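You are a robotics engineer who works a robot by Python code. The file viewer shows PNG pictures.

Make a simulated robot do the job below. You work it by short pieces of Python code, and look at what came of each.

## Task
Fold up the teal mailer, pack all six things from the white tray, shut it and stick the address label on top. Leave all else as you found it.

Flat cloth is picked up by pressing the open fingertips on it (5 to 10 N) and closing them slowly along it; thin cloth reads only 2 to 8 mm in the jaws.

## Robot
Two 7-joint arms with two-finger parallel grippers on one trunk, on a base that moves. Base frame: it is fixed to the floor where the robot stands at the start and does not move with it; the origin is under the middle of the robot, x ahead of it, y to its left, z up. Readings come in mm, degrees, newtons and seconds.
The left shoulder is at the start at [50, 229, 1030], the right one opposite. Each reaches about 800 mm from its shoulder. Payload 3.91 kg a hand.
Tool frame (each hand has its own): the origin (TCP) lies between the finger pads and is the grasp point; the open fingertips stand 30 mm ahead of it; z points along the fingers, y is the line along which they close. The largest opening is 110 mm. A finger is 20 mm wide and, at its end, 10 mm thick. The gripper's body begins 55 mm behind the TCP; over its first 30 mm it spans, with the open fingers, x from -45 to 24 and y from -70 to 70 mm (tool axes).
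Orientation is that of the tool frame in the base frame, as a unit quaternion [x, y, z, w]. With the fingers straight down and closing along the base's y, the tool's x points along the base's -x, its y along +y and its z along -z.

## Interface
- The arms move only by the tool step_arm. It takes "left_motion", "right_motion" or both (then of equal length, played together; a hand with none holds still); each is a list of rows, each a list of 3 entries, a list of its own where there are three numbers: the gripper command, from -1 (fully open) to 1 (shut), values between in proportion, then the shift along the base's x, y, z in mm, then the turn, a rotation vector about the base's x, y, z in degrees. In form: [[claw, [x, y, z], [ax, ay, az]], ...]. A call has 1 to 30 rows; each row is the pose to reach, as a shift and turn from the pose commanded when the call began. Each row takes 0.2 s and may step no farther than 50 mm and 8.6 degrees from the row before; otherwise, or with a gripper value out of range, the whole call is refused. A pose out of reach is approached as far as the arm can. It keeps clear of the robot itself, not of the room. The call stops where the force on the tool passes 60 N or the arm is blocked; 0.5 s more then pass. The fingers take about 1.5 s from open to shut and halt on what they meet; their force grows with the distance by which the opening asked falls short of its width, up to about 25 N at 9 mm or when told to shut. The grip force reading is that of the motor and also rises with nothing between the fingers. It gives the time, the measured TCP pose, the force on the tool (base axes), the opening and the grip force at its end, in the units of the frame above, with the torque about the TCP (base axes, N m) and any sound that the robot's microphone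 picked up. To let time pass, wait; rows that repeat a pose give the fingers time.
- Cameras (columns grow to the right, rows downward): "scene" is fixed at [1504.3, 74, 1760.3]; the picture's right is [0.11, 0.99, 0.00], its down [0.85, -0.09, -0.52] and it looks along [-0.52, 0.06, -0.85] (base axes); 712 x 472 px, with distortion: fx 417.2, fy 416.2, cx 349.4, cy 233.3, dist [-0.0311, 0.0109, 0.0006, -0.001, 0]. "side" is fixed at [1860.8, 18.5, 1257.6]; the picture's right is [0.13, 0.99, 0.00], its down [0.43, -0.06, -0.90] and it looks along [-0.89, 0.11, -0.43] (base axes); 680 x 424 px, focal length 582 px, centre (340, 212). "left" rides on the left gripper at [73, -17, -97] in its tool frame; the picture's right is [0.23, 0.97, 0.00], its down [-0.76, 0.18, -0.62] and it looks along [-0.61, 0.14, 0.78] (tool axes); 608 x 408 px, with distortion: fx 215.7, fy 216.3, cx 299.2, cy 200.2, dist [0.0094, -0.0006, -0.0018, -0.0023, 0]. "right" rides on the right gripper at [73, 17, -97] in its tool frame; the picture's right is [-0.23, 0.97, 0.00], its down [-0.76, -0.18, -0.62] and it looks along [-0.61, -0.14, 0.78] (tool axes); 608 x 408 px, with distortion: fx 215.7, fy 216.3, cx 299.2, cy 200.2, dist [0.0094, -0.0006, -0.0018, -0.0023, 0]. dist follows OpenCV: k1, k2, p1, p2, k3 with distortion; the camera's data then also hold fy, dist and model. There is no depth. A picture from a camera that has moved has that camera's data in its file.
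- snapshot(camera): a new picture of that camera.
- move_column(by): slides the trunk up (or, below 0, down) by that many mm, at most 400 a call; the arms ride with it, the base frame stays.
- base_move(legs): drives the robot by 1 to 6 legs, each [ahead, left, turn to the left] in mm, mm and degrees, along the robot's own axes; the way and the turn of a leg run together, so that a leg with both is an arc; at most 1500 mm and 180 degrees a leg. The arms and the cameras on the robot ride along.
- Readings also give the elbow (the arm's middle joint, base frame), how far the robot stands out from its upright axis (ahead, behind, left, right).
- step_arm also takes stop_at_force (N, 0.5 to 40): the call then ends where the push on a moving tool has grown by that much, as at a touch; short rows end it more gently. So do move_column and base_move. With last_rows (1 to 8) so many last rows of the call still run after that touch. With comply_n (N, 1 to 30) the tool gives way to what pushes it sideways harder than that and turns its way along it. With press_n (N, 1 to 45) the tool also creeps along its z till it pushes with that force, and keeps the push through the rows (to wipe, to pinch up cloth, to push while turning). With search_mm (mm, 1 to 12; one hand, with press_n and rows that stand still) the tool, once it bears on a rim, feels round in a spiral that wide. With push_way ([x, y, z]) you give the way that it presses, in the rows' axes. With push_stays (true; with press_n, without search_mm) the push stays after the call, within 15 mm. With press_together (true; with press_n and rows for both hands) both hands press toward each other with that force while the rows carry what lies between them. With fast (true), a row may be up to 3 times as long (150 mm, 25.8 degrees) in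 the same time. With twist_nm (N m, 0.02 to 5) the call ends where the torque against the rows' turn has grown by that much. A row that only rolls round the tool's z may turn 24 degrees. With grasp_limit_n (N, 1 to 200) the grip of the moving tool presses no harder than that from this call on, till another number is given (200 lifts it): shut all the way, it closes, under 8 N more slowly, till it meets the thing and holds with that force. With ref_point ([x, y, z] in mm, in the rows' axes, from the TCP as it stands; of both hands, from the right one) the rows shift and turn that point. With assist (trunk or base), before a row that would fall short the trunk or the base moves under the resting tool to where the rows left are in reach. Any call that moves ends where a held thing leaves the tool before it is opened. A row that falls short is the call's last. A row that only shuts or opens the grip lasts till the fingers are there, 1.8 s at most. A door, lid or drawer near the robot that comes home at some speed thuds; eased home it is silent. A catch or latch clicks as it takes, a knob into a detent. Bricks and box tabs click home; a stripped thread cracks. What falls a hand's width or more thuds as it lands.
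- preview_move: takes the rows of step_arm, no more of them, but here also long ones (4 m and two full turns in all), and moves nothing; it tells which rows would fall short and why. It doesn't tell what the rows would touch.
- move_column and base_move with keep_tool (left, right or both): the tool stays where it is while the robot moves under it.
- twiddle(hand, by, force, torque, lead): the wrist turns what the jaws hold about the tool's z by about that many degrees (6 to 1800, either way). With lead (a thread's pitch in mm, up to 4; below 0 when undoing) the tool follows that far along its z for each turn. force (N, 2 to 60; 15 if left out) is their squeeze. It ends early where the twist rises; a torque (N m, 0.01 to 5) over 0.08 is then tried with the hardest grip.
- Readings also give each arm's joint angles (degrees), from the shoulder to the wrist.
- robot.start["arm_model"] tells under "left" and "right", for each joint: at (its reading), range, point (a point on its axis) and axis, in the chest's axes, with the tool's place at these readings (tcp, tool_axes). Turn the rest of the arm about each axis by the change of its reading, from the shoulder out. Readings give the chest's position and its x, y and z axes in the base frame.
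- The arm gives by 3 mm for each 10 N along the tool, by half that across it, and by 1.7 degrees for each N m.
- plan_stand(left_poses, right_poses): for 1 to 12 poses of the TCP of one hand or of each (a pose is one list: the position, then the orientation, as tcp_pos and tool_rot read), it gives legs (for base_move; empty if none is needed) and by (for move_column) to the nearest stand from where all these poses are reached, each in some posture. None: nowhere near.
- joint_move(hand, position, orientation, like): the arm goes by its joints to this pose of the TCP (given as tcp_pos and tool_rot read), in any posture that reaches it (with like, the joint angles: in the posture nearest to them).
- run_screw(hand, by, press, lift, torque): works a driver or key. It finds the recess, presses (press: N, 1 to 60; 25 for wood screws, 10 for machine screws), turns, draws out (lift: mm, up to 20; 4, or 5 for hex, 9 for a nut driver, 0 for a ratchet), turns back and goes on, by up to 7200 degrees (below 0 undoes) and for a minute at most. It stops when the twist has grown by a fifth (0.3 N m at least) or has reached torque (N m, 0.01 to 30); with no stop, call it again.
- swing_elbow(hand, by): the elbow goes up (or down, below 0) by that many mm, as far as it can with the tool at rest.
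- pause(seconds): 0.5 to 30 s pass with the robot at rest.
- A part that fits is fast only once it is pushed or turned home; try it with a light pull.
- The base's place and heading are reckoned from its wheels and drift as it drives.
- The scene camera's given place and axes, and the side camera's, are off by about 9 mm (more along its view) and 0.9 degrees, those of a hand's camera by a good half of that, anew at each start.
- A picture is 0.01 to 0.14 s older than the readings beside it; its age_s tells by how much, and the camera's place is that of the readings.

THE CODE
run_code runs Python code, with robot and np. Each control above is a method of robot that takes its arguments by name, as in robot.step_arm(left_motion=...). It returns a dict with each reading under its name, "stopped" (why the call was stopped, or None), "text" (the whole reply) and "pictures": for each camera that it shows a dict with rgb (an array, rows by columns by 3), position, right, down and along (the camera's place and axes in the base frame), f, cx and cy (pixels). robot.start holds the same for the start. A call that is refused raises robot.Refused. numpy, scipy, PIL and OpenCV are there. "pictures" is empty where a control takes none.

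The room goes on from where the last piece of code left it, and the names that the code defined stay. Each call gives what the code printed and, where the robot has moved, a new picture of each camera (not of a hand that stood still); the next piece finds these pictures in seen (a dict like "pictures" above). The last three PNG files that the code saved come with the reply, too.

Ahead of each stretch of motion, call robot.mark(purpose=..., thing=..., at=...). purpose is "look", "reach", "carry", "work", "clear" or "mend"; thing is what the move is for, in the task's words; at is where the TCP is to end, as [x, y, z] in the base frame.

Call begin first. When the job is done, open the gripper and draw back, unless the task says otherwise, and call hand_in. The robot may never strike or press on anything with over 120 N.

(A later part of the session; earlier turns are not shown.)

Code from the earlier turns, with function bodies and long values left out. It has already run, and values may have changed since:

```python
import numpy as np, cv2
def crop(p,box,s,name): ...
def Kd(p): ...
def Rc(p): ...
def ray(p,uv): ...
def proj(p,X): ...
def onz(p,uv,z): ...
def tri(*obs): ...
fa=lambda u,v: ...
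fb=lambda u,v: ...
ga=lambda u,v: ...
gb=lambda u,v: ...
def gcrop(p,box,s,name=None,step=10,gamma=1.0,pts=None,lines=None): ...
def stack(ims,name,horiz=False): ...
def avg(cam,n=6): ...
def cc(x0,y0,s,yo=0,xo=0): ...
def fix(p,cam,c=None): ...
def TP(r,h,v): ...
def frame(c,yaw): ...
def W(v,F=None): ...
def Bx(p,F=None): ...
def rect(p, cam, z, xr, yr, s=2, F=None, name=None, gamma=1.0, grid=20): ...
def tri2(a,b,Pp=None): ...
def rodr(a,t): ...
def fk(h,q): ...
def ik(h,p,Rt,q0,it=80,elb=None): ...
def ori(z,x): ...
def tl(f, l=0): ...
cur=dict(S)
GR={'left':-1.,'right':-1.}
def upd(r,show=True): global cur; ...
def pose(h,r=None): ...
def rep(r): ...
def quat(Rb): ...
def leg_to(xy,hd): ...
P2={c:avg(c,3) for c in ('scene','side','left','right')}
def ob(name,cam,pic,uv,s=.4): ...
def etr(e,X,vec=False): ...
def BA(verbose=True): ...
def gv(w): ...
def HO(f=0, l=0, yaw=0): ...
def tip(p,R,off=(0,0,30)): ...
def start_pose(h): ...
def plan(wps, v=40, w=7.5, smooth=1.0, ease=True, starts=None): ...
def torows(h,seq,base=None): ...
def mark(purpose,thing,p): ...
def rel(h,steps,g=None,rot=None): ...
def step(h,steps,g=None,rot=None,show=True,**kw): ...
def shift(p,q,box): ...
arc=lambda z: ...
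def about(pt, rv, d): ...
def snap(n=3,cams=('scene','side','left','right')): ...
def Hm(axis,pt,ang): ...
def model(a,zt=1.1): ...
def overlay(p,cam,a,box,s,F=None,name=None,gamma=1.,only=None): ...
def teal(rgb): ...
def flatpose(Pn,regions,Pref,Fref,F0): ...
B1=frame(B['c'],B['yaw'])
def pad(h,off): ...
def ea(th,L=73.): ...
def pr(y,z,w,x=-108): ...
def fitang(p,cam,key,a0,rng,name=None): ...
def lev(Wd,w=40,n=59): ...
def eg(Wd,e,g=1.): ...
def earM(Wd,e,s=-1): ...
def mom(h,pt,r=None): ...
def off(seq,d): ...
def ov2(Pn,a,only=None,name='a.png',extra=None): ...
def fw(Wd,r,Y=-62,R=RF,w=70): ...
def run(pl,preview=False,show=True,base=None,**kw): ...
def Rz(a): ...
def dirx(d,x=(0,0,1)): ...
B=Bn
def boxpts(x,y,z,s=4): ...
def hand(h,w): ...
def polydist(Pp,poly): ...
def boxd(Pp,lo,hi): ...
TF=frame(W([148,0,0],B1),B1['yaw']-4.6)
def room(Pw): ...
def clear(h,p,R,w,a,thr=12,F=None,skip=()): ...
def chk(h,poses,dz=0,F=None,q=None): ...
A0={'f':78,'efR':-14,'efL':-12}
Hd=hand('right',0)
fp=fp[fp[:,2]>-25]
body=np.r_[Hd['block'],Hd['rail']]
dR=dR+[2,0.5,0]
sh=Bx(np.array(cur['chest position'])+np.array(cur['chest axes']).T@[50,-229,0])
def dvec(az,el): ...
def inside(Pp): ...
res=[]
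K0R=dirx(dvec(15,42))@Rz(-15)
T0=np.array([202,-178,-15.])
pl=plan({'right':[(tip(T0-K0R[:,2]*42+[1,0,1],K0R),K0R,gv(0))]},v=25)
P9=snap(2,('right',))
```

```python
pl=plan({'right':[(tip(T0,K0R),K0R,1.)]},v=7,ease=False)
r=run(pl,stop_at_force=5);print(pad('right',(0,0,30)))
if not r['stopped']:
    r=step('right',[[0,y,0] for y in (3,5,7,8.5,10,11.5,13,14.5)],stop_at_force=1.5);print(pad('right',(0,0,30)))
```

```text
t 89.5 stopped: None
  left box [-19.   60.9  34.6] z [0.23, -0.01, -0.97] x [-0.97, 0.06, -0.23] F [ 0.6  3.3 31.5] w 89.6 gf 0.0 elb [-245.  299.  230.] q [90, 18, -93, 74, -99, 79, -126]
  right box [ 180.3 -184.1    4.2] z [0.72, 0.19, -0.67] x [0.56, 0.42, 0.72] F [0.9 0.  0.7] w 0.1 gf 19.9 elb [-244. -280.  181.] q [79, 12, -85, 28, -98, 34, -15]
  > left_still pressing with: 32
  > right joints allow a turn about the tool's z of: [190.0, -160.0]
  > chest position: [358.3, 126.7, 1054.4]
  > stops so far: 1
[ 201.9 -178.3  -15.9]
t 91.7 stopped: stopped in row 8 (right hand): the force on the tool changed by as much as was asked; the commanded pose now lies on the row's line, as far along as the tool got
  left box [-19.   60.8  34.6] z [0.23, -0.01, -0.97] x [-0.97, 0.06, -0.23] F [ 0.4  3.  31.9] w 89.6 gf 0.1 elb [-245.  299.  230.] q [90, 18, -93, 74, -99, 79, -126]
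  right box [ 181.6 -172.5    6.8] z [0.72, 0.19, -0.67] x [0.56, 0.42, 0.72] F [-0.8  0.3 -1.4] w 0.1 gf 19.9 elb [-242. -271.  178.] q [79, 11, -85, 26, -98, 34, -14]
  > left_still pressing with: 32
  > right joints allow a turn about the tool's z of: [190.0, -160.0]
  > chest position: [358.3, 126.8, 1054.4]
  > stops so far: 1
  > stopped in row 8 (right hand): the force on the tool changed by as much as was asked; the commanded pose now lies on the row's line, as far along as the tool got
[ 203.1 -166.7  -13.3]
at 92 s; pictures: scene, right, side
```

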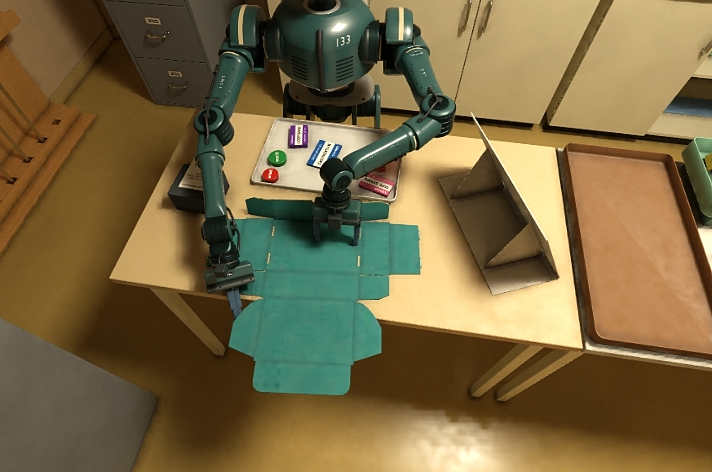

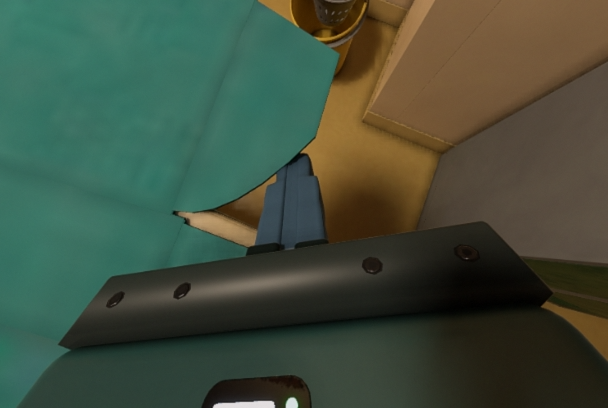

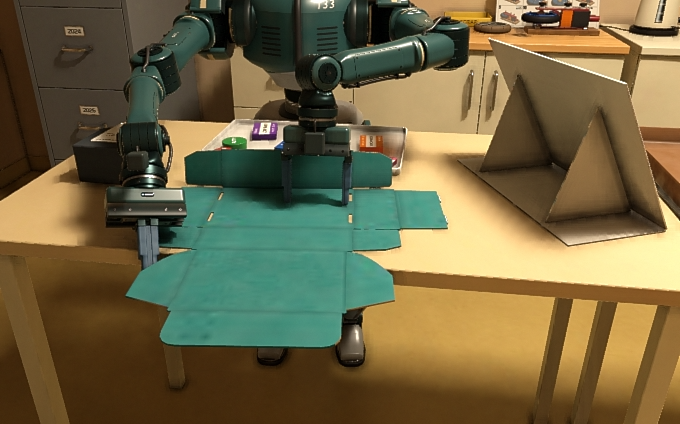

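```python
p,R=start_pose('right');C0=np.array([196,-162,0.]);ct=R.T@(C0-p);print(ct)
def bw(Wb,w,Y,nn=0):
    a=np.radians(Wb);return np.array([78+w*np.cos(a)-nn*np.sin(a),Y,1.1+w*np.sin(a)+nn*np.cos(a)])
def lift(Wb,az,el,roll,ins,dy):
    Rr=dirx(dvec(az,el))@Rz(roll);return (bw(Wb,118,-162+dy,-1.1)-Rr@(ct-[0,0,ins]),Rr,1.)
LK=[(0,15,42,-15,0,0),(6,19,37,-15,0,2.5),(14,28,29,-15,1.5,4),(25,41,21,-15,7,5),(40,52,14,-15,17,6),(55,60,12,-15,27,7)]
for k in LK:
    p_,R_,_=lift(*k);print(k,[c for c in clear('right',p_,R_,0,dict(A0,b=k[0]),thr=10) if not(c[0] in('fp','fm') and c[1]=='dR')])
q=chk('right',[lift(*k) for k in LK])
```

```text
[ 7.5 -4.6 16.9]
(0, 15, 42, -15, 0, 0) [('fm', 'table', 8.1), ('block', 'ebR', 5.7), ('block', 'table', 7.8)]
(6, 19, 37, -15, 0, 2.5) [('block', 'ebR', 6.7)]
(14, 28, 29, -15, 1.5, 4) [('block', 'ebR', 7.3)]
(25, 41, 21, -15, 7, 5) []
(40, 52, 14, -15, 17, 6) []
(55, 60, 12, -15, 27, 7) []
[ 182. -172.    7.] q [ 79.  11. -85.  26. -98.  34. -14.] err 0.0 reach 603 elbO [-261. -280.  179.] {'lblock': 88}
[ 181. -171.   18.] q [ 78.  15. -84.  33. -97.  29. -17.] err 0.0 reach 596 elbO [-265. -305.  175.] {'lblock': 79}
[ 181. -171.   31.] q [ 74.  18. -72.  34. -83.  26. -45.] err 0.1 reach 595 elbO [-272. -320.  158.] {'lblock': 62}
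[ 181. -169.   48.] q [ 74.  10. -51.  14. -63.  42. -91.] err 0.1 reach 610 elbO [-265. -284.  164.] {'lblock': 61}
[ 173. -161.   70.] q [ 71.  13. -41.  20. -62.  51. -99.] err 14.4 reach 611 elbO [-261. -272.  180.] {'lblock': 67}
[ 156. -151.   89.] q [  72.   13.  -39.   20.  -62.   59. -101.] err 15.1 reach 611 elbO [-260. -275.  187.] {'lblock': 78}
at 92 s; pictures: none, as the robot has not moved
```

```python
LK=[(0,15,42,-15,0,0),(6,18,38,-15,0,2.5),(14,24,31,-15,1.5,4),(25,31,24,-15,6,5),(40,37,19,-15,14,6),(55,44,16,-15,22,7)]
for k in LK:
    p_,R_,_=lift(*k);print(k,[c for c in clear('right',p_,R_,0,dict(A0,b=k[0]),thr=10) if not(c[0] in('fp','fm') and c[1]=='dR')])
q=chk('right',[lift(*k) for k in LK])
mark('work','teal mailer',lift(*LK[2])[0])
pl=plan({'right':[lift(*k) for k in LK[1:3]]},v=5,w=3,smooth=0);pl['right']+=[pl['right'][-1]]*2
r=run(pl)
P9=snap(1,('side','scene'));ov2(P9,dict(A0,b=14),('b','lid','d','t','eb'))
```

```text
(0, 15, 42, -15, 0, 0) [('fm', 'table', 8.1), ('block', 'ebR', 5.7), ('block', 'table', 7.8)]
(6, 18, 38, -15, 0, 2.5) [('block', 'ebR', 8.3)]
(14, 24, 31, -15, 1.5, 4) [('block', 'ebR', 7.4)]
(25, 31, 24, -15, 6, 5) [('block', 'ebR', 9.4)]
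(40, 37, 19, -15, 14, 6) []
(55, 44, 16, -15, 22, 7) []
[ 182. -172.    7.] q [ 79.  11. -85.  26. -98.  34. -14.] err 0.0 reach 603 elbO [-261. -280.  179.] {'lblock': 88}
[ 181. -171.   18.] q [ 79.  15. -85.  33. -98.  30. -15.] err 0.1 reach 596 elbO [-264. -302.  178.] {'lblock': 82}
[ 180. -170.   31.] q [ 76.  19. -79.  38. -92.  25. -28.] err 0.0 reach 590 elbO [-271. -324.  167.] {'lblock': 69}
[ 178. -169.   49.] q [ 72.  20. -68.  38. -78.  25. -53.] err 0.1 reach 589 elbO [-277. -333.  152.] {'lblock': 60}
[ 169. -164.   71.] q [ 70.  22. -60.  41. -71.  29. -67.] err 0.0 reach 585 elbO [-282. -342.  143.] {'lblock': 61}
[ 153. -157.   90.] q [ 68.  23. -54.  44. -66.  35. -76.] err 0.1 reach 581 elbO [-287. -350.  138.] {'lblock': 63}
t 93.6 stopped: None
  left box [-18.9  60.8  34.6] z [0.23, -0.01, -0.97] x [-0.97, 0.06, -0.23] F [ 0.8  4.3 32.2] w 89.6 gf 0.0 elb [-245.  299.  230.] q [90, 18, -93, 74, -99, 79, -126]
  right box [ 179.1 -173.6   29.4] z [0.79, 0.34, -0.51] x [0.35, 0.44, 0.83] F [-1.5 -3.6 -2.2] w 0.1 gf 19.1 elb [-255. -316.  166.] q [76, 19, -79, 38, -93, 25, -27]
  > left_mean force: [0.68, 4.23, 30.99]
  > left_still pressing with: 32
  > right_mean force: [-1.38, -3.52, -1.83]
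  > right joints allow a turn about the tool's z of: [200.0, -140.0]
  > chest position: [358.4, 126.5, 1054.4]
  > stops so far: 1
at 94 s; pictures: scene, right, side, a.png
```

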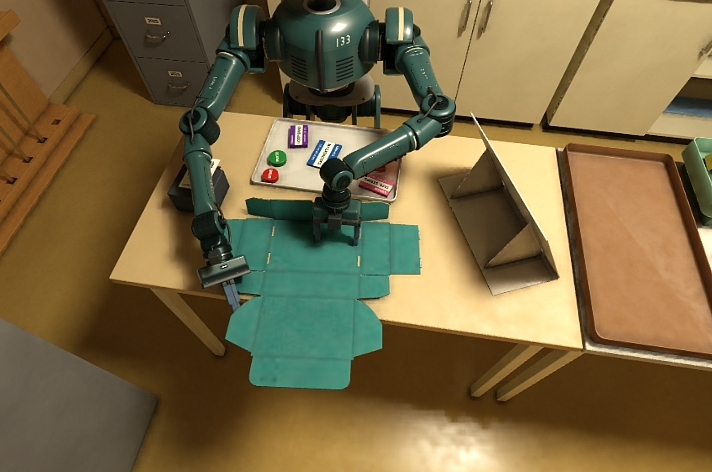

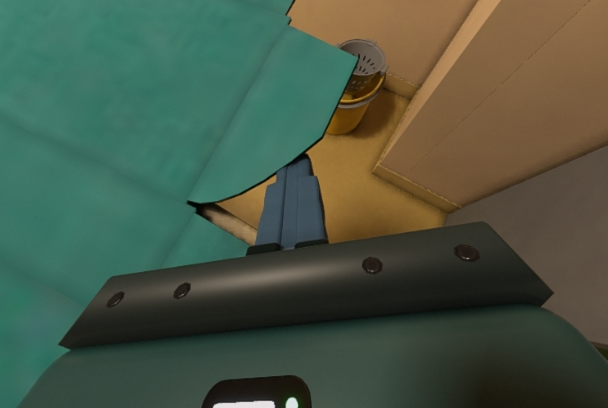

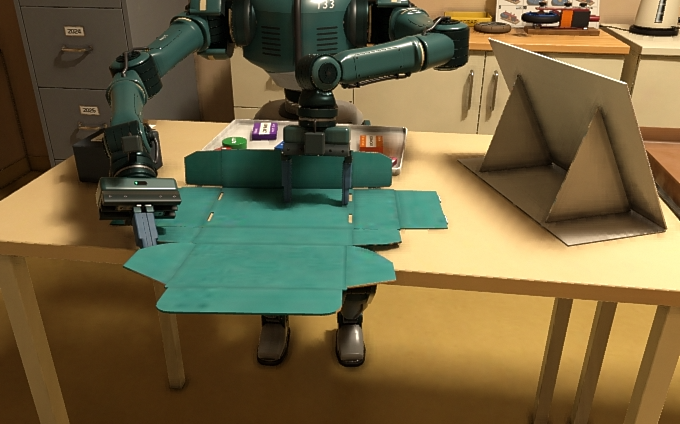

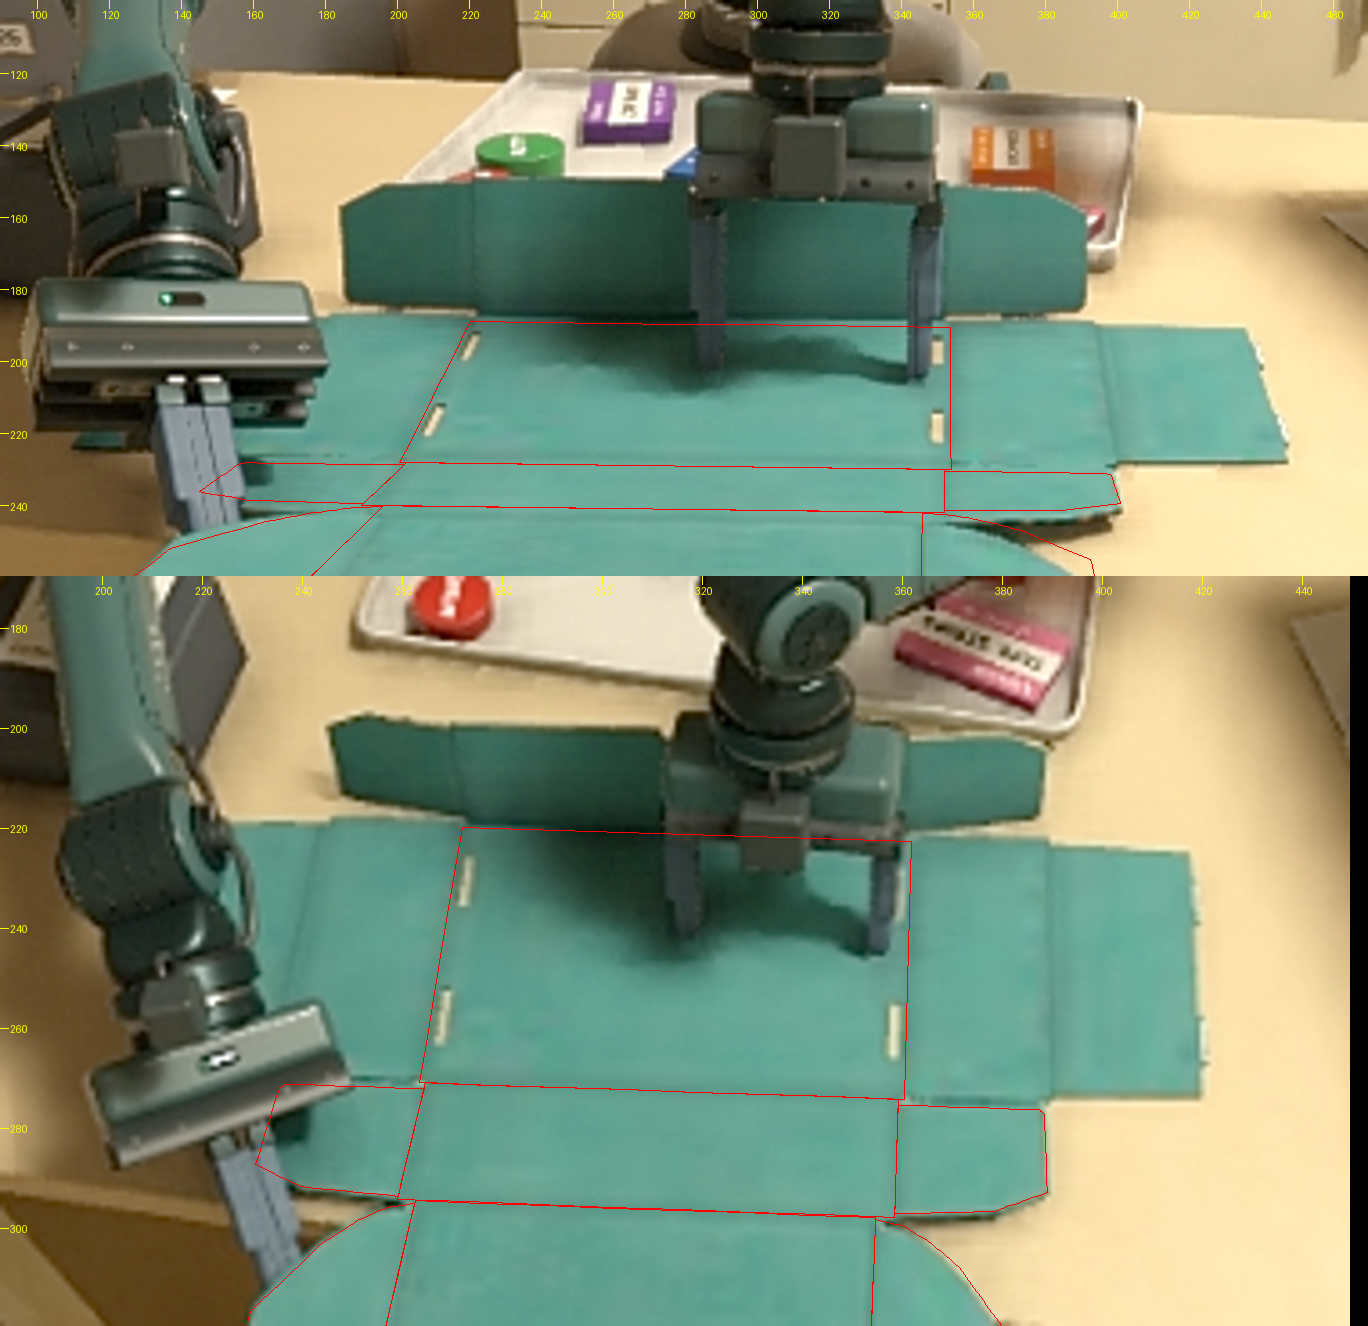

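```python
mark('work','teal mailer',lift(*LK[5])[0])
b={'right':lift(*LK[2])[:2]}
pl=plan({'right':[lift(*k) for k in LK[3:]]},v=9,w=4,smooth=.5,starts=b);pl['right']+=[pl['right'][-1]]
r=run(pl,base=b)
P9=snap(2,('side','scene'))
Bn=flatpose(P9,[(-60,60,200,300),(-60,60,100,140)],P2,B1,B)
def ov3(Pn,a,F=None,only=None,name='a.png'):
    stack([overlay(Pn['side'],'side',a,(90,20,470,280),2.2,F,gamma=.7,only=only),overlay(Pn['scene'],'scene',a,(180,130,450,390),2.4,F,gamma=.7,only=only)],name,True)
ov3(P9,dict(A0,b=50,lid=0,dR=15),Bn)
```

```text
t 96.0 stopped: None
  left box [-18.9  60.8  34.6] z [0.22, -0.01, -0.97] x [-0.97, 0.06, -0.22] F [-0.2  3.9 31.7] w 89.6 gf 0.1 elb [-245.  299.  230.] q [90, 18, -93, 74, -99, 79, -126]
  right box [ 153.6 -157.9   89.9] z [0.7, 0.66, -0.27] x [0.01, 0.37, 0.93] F [ 3.2 -3.2 -0.7] w 0.1 gf 19.4 elb [-274. -341.  132.] q [68, 23, -54, 45, -67, 35, -75]
  > left_still pressing with: 32
  > right joints allow a turn about the tool's z of: [290.0, -100.0]
  > chest position: [358.6, 126.6, 1054.4]
  > stops so far: 1
ecc 0.995 shift [-1.2  0.2  0. ] yaw 0.03
at 96 s; pictures: scene, right, side, a.png
```

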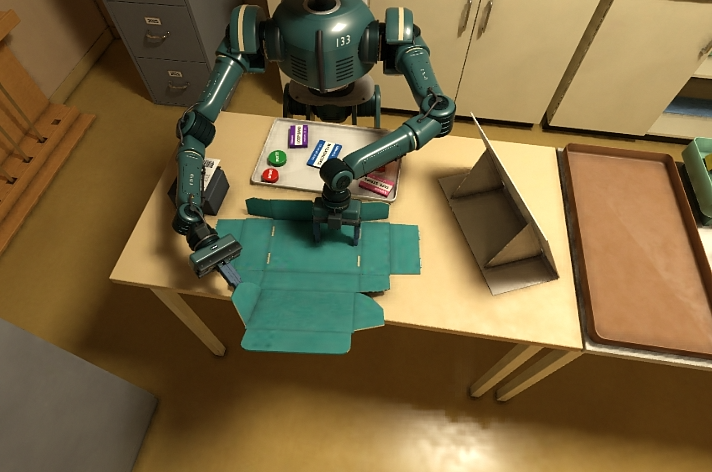

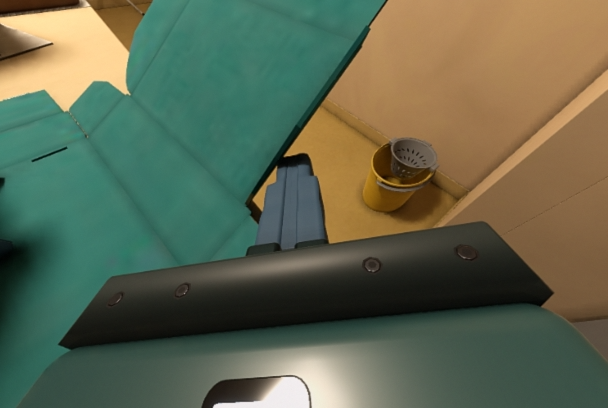

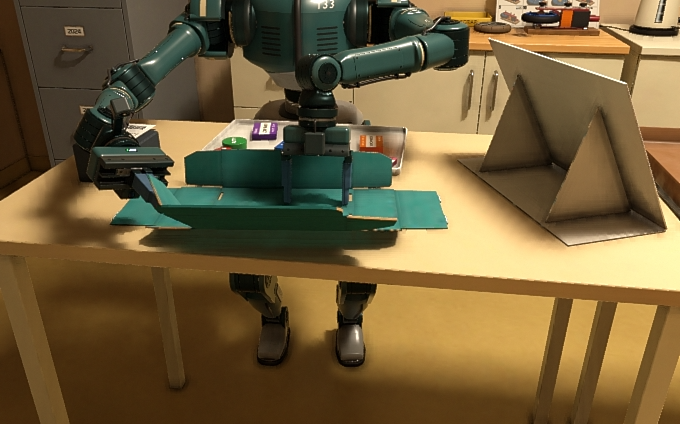

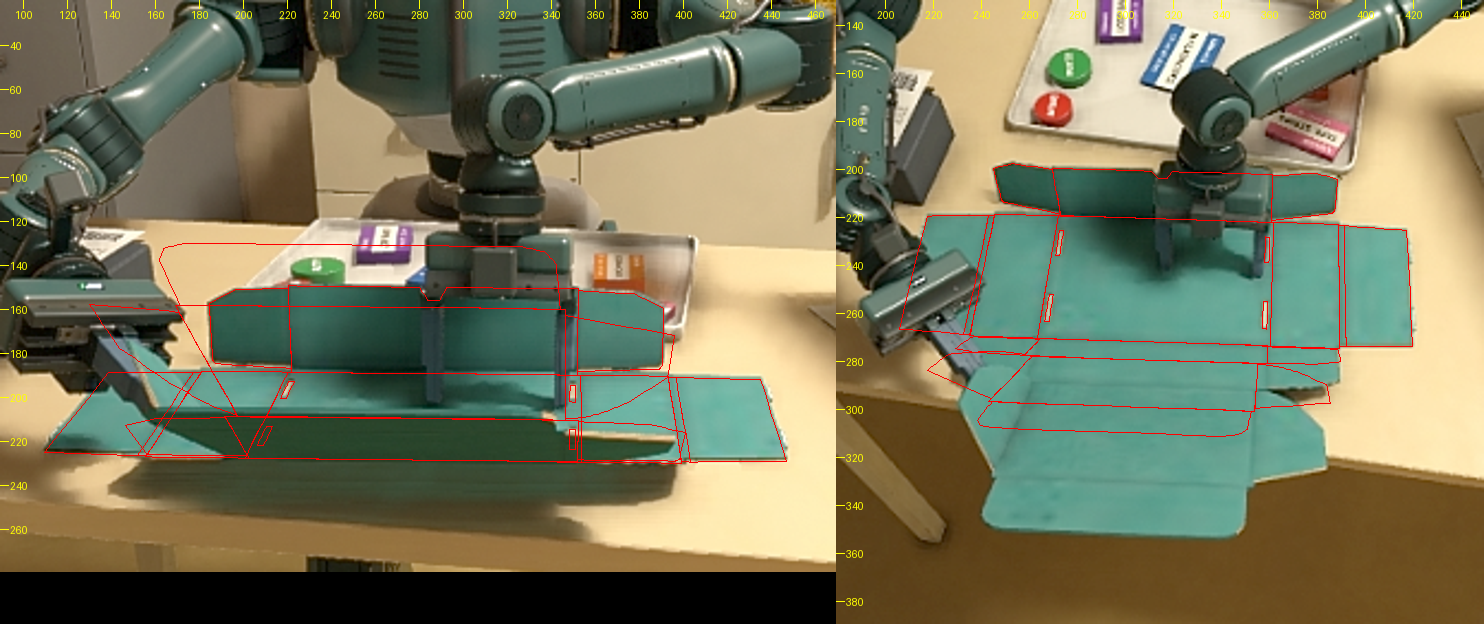

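```python
def edges_fit(Pn,a0,keys,cams=('scene','side'),F0=None,pose=False,panels=None,iters=(4,2,1)):
    # align model outline with teal-mask edges (robust chamfer)
    DT={};Q={}
    for c in cams:
        t=cv2.resize(teal(Pn[c]['rgb']),None,fx=3,fy=3,interpolation=cv2.INTER_CUBIC);m=(t>.06).astype(np.uint8)
        g=cv2.resize(cv2.cvtColor(Pn[c]['rgb'],cv2.COLOR_RGB2GRAY),None,fx=3,fy=3,interpolation=cv2.INTER_CUBIC)
        e=(cv2.morphologyEx(m,cv2.MORPH_GRADIENT,np.ones((2,2),np.uint8))>0)|((cv2.Canny(cv2.GaussianBlur(g,(0,0),1.5),12,28)>0)&(cv2.dilate(m,np.ones((5,5),np.uint8))>0))
        DT[c]=cv2.distanceTransform((~e).astype(np.uint8),cv2.DIST_L2,5)/3;Q[c]=fix(Pn[c],c)
    from scipy.ndimage import map_coordinates
    from scipy.optimize import minimize
    F0=F0 or B
    def un(x):
        a=dict(a0);a.update({k:float(v) for k,v in zip(keys,x)})
        return a,(frame(W([x[-3],x[-2],0],F0),F0['yaw']+x[-1]/3) if pose else F0)
    def cost(x,s):
        a,F=un(x);pts=np.concatenate([np.linspace(po[i],po[(i+1)%len(po)],max(2,int(np.linalg.norm(po[i]-po[(i+1)%len(po)])/6))) for n,po in model(a).items() if (not panels or n.startswith(panels)) for i in range(len(po))])
        c_=0
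        for c in cams:
            uv=proj(Q[c],W(pts,F));d=map_coordinates(DT[c],[uv[:,1]*3+1,uv[:,0]*3+1],order=1,cval=9);c_+=np.mean(d*d/(d*d+s*s))
        return c_
    x=np.r_[[a0.get(k,0) for k in keys],[0,0,0] if pose else []].astype(float)
    for s in iters: x=minimize(cost,x,args=(s,),method='Nelder-Mead',options=dict(initial_simplex=np.vstack([x,x+np.eye(len(x))*s*1.2]),maxfev=120*len(x),xatol=.1,fatol=1e-4)).x
    a,F=un(x);print({k:round(a[k],1) for k in keys},x[len(keys):]);return a,F
B=Bn
A1,_=edges_fit(P9,dict(A0,b=28,lid=1,dR=58),['b','lid','dR'],panels=('b','lid','d','t','eb'))
ov3(P9,A1)
p,R=start_pose('right');print(clear('right',p,R,0,A1,thr=10))
def inwall(pt,Wb): a=np.radians(Wb);d=np.array(pt)-[78,0,1.1];return np.array([d[0]*np.cos(a)+d[2]*np.sin(a),d[1],-d[0]*np.sin(a)+d[2]*np.cos(a)])
print(inwall(pad('right',(0,0,30)),A1['b']),inwall(pad('right',(10,-10,30)),A1['b']))
overlay(snap(1,('right',))['right'],'right',A1,(0,0,608,300),2.3,name='b.png')
```

```text
{'b': 26.6, 'lid': 8.2, 'dR': 60.4} []
[('fp', 'dR', 5.3), ('fm', 'dR', 0.0)]
[ 123.3 -138.2   28.4] [ 120.  -128.    37.6]
at 96 s; pictures: a.png, b.png
```

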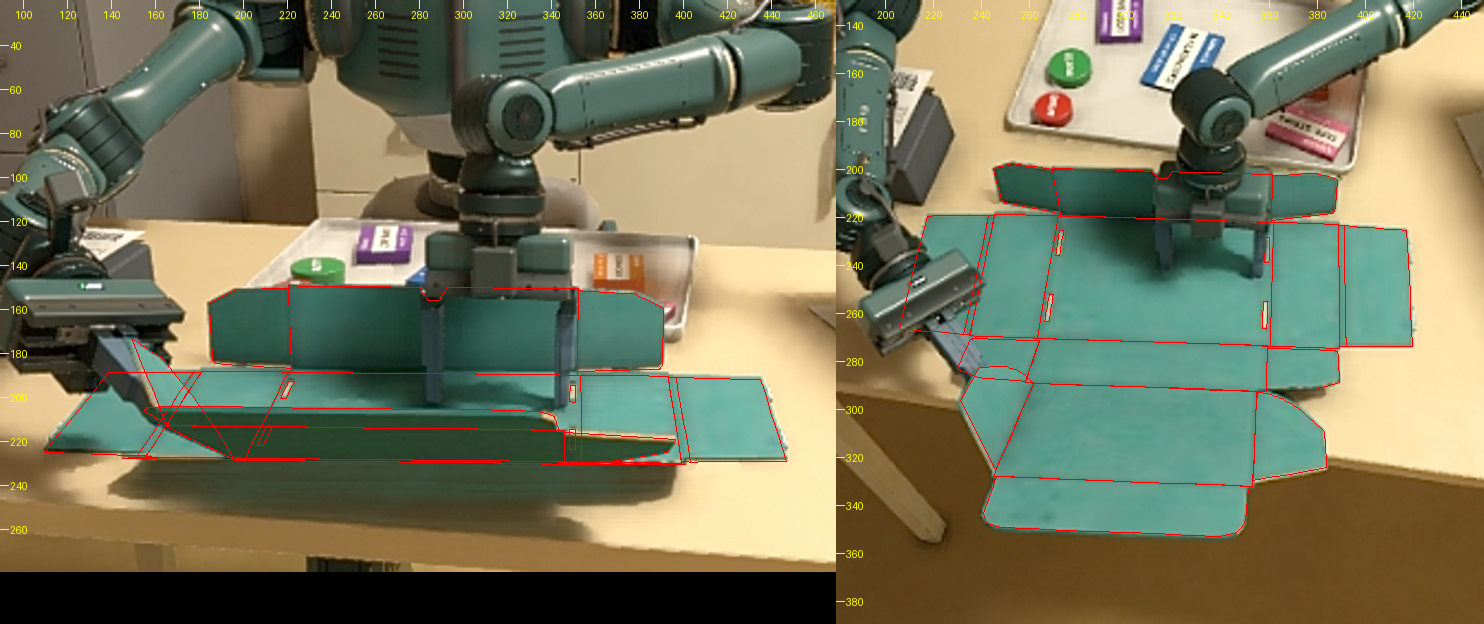

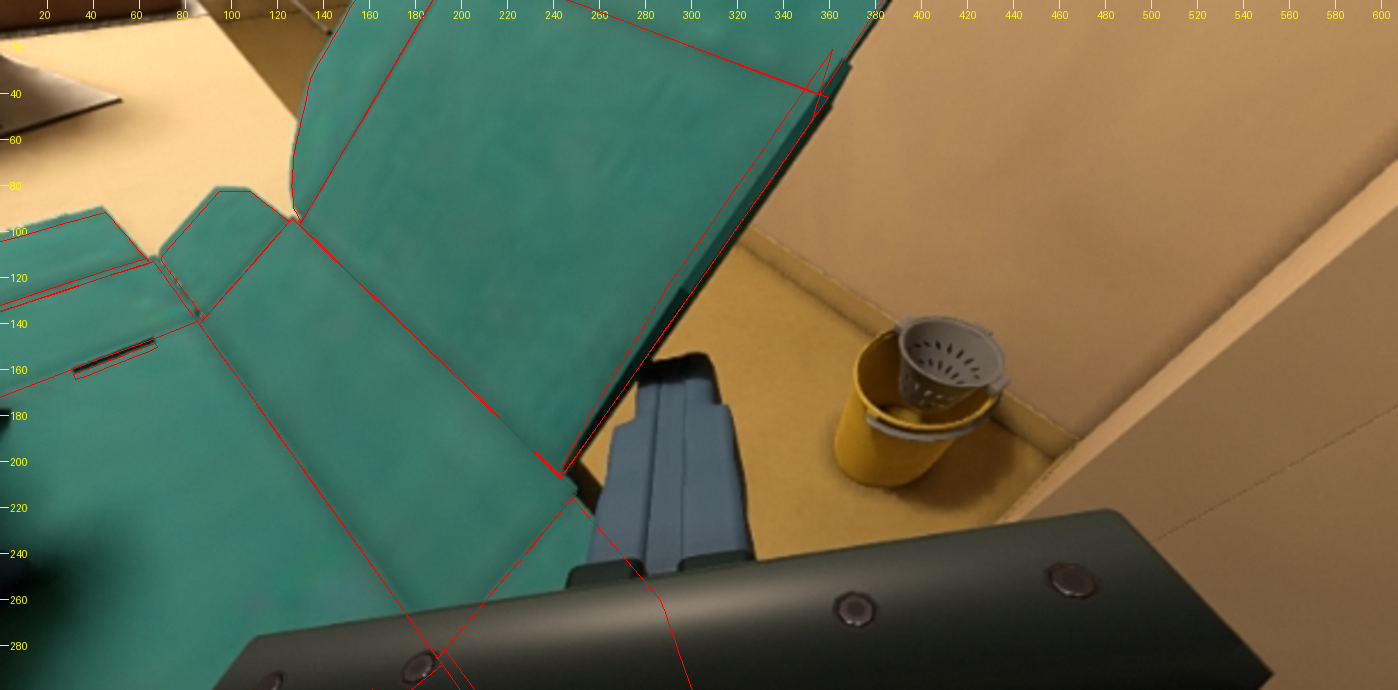

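```python
stack([rect(P2['scene'],'scene',0,(-260,-60),(-330,420),2,F=B1),rect(P2['left'],'left',14,(-260,-60),(-330,420),2,F=B1),rect(P2['right'],'right',14,(-260,-60),(-330,420),2,F=B1)],'a.png')
print(Bx(B['c'],B1),B['yaw']-B1['yaw'])
```

```text
[-26.4  -2.1   0. ] 2.063389421186306
at 96 s; pictures: a.png
```

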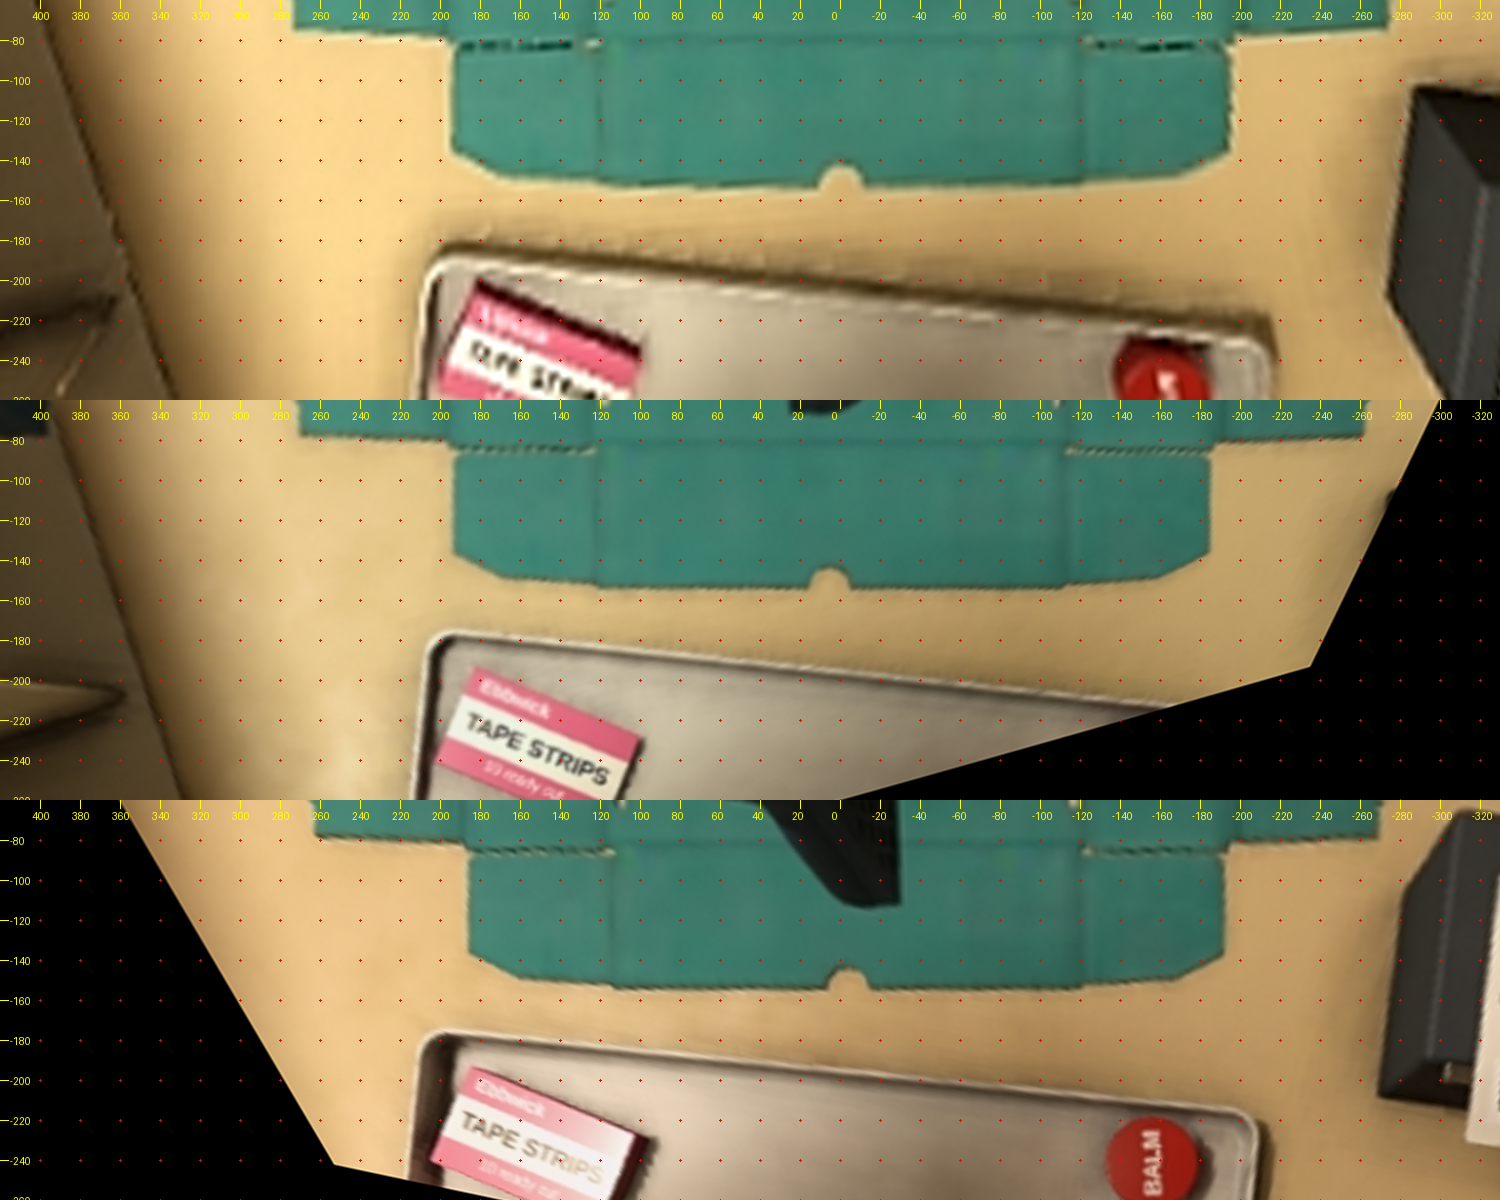

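```python
mark('work','teal mailer',start_pose('right')[0])
r=upd(robot.move_column(by=75,keep_tool='both'),False)
r=upd(robot.swing_elbow(hand='left',by=60))
```

```text
t 98.8 stopped: None
  left box [-17.5  60.6  34.6] z [0.22, -0.01, -0.98] x [-0.97, 0.06, -0.22] F [-3.   4.2 33.7] w 89.6 gf 0.0 elb [-240.  270.  336.] q [96, 12, -119, 70, -85, 58, -125]
  right box [ 154.3 -158.5   89.1] z [0.69, 0.67, -0.27] x [0.01, 0.37, 0.93] F [ 1.3 -2.  -1.6] w 0.1 gf 19.6 elb [-273. -308.  185.] q [62, 17, -47, 32, -61, 37, -93]
  > chest position: [357.5, 126.9, 1130.9]
  > stops so far: 1
at 99 s; pictures: scene, side
```

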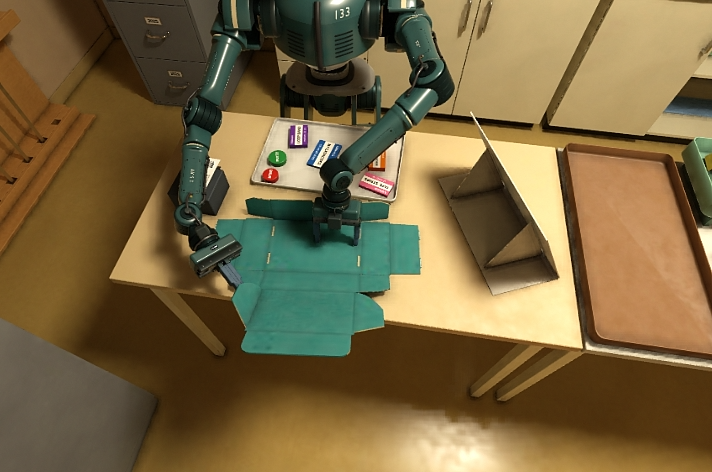

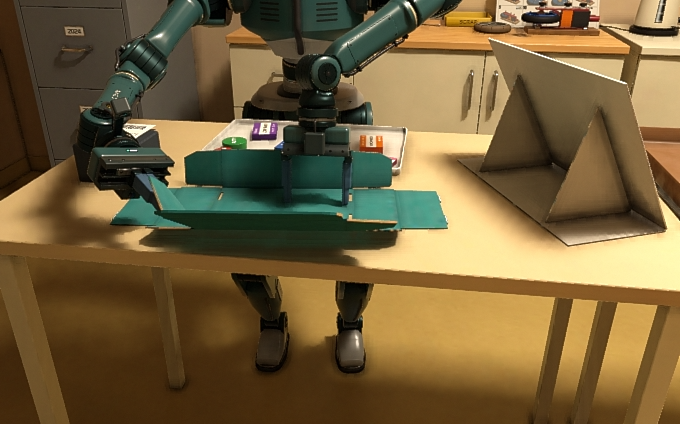

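```python
d=Rz(-2.06)@np.array([-66,22,0.])
def rigid(p,R,k,ang): return Rz(ang*k)@p+d*k,Rz(ang*k)@R
pL,RLn=start_pose('left');pR,RRn=start_pose('right')
Ls=[];Rs=[]
for i,k in enumerate([0,.07,.2,.36,.52,.68,.83,.94,1,1]):
    e=min(1,(i+1)/2)
    p,R=rigid(pL,RLn,k,-7);Ls.append((p+np.array([-7,4,9])*e,Rz(-1.5*e)@R,GR['left']))
    p,R=rigid(pR,RRn,k,-7);Rs.append((p,R,1.))
mark('carry','teal mailer',Ls[-1][0])
r=run({'left':Ls,'right':Rs})
P9=snap(2,('side','scene'))
Bg=frame(W(d),B['yaw']-7)
Bn=flatpose(P9,[(-60,90,210,300),(-60,60,-240,-100)],P2,B1,Bg)
A1,Bn=edges_fit(P9,A1,['b','lid','dR'],F0=Bn,pose=True);B=Bn;print(Bx(B['c'],B1),B['yaw']-B1['yaw'])
ov3(P9,A1)
```

```text
t 101.1 stopped: None
  left box [-81.8  87.2  33.4] z [0.22, -0.05, -0.97] x [-0.95, 0.21, -0.23] F [ 5.1 -1.5 18.2] w 89.7 gf 0.1 elb [-254.  330.  360.] q [102, 22, -123, 93, -92, 54, -121]
  right box [  68.3 -151.6   85.6] z [0.77, 0.58, -0.28] x [0.06, 0.37, 0.93] F [-0.2 -1.6 -2.3] w 0.1 gf 19.6 elb [-326. -419.  190.] q [61, 41, -76, 78, -101, 7, -24]
  > left joints allow a turn about the tool's z of: [50.0, -290.0]
  > right joints allow a turn about the tool's z of: [250.0, -220.0]
  > chest position: [360.5, 125.9, 1129.0]
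  > stops so far: 1
ecc 0.882 shift [-5.4  5.7  0. ] yaw -1.41
{'b': 26.5, 'lid': 11.0, 'dR': 61.1} [-2.6 -2.7  2.4]
[-100.1   23.7    0. ] -5.553130025061819
at 101 s; pictures: scene, right, left, side, a.png
```

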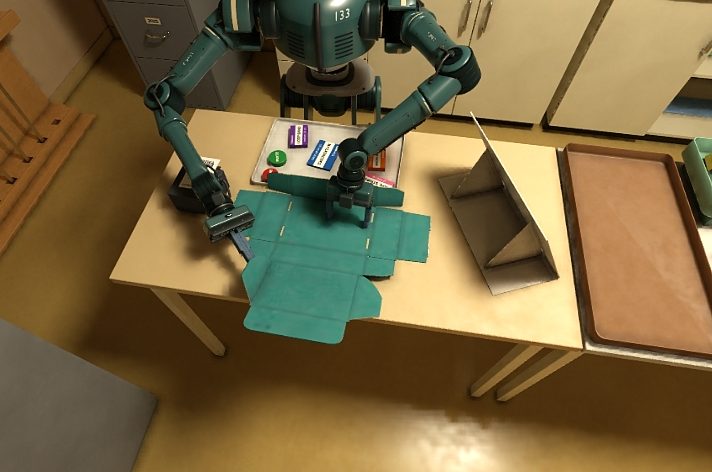

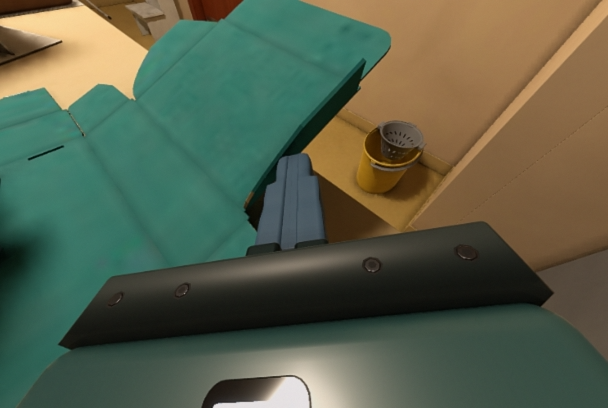

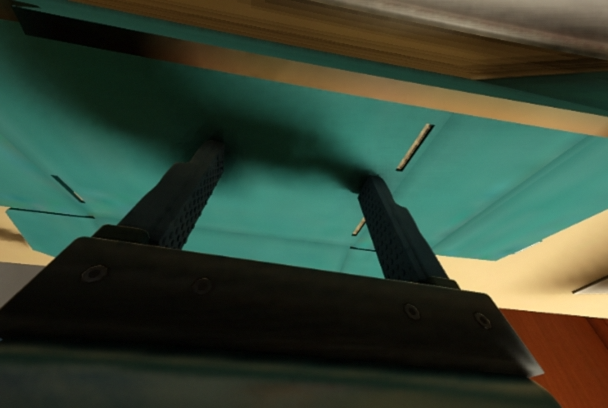

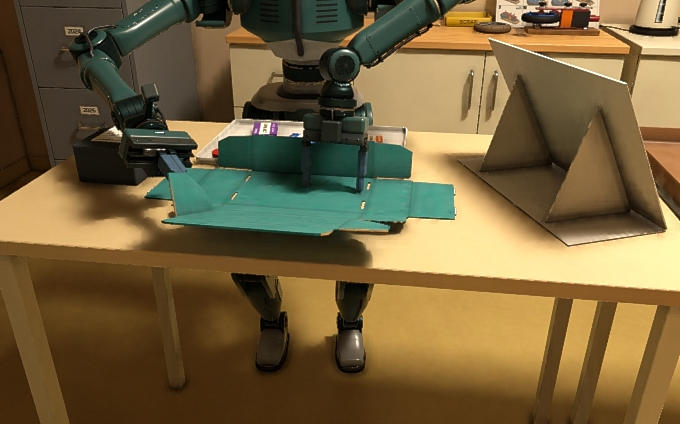

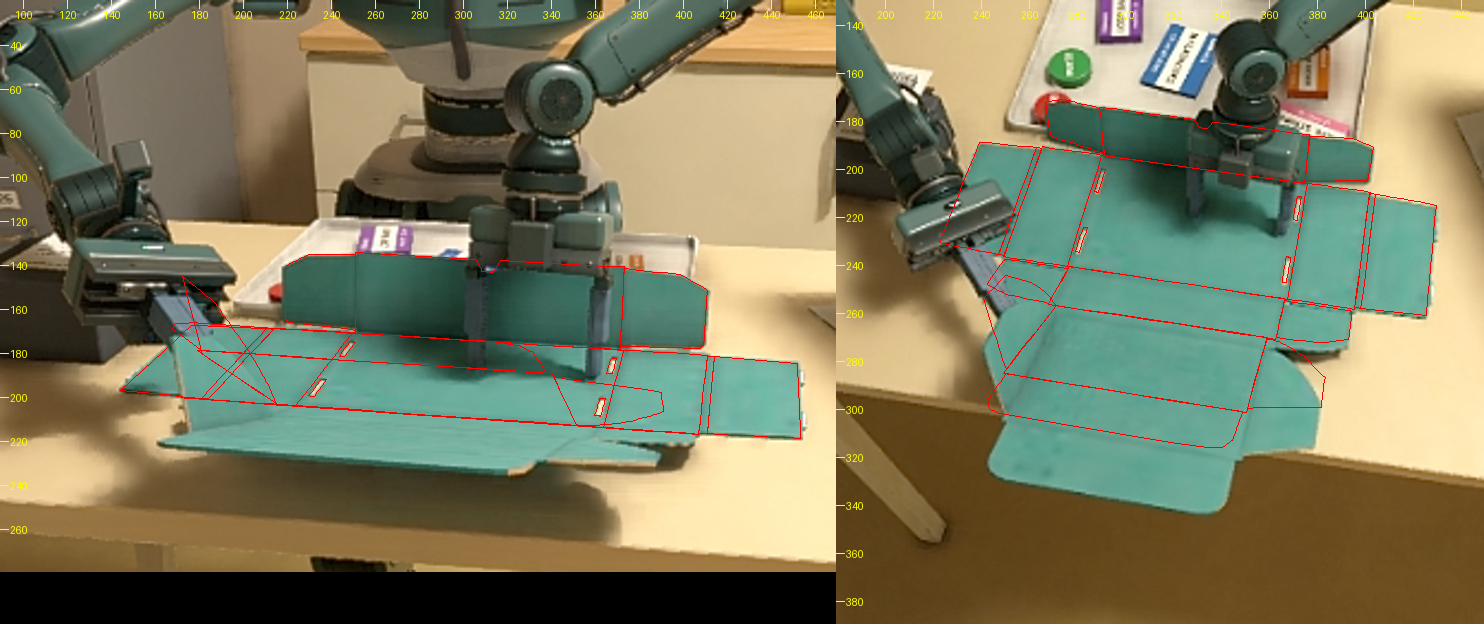

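```python
A1,_=edges_fit(P9,dict(A1,b=19,lid=3,dR=82),['b','lid','dR'],panels=('b','lid','d','t','eb'))
ov3(P9,A1)
p,R=start_pose('right');print(p,R[:,2],clear('right',p,R,0,A1,thr=12))
print(inwall(pad('right',(0,0,30)),A1['b']),inwall(pad('right',(10,-10,30)),A1['b']))
print('tray',shift(P2['scene'],P9['scene'],(246,172,262,188)),'label',shift(P2['side'],P9['side'],(72,160,100,185)))
```

```text
{'b': 19.0, 'lid': 2.7, 'dR': 66.0} []
[ 163.7 -159.7   85.6] [ 0.7  0.7 -0.3] [('fp', 'dR', 3.8), ('fm', 'dR', 0.0)]
[ 125.2 -139.4   37.4] [ 120.6 -129.4   46.2]
tray [-0.13, -0.15] label [-0.19, 0.52]
at 101 s; pictures: a.png
```

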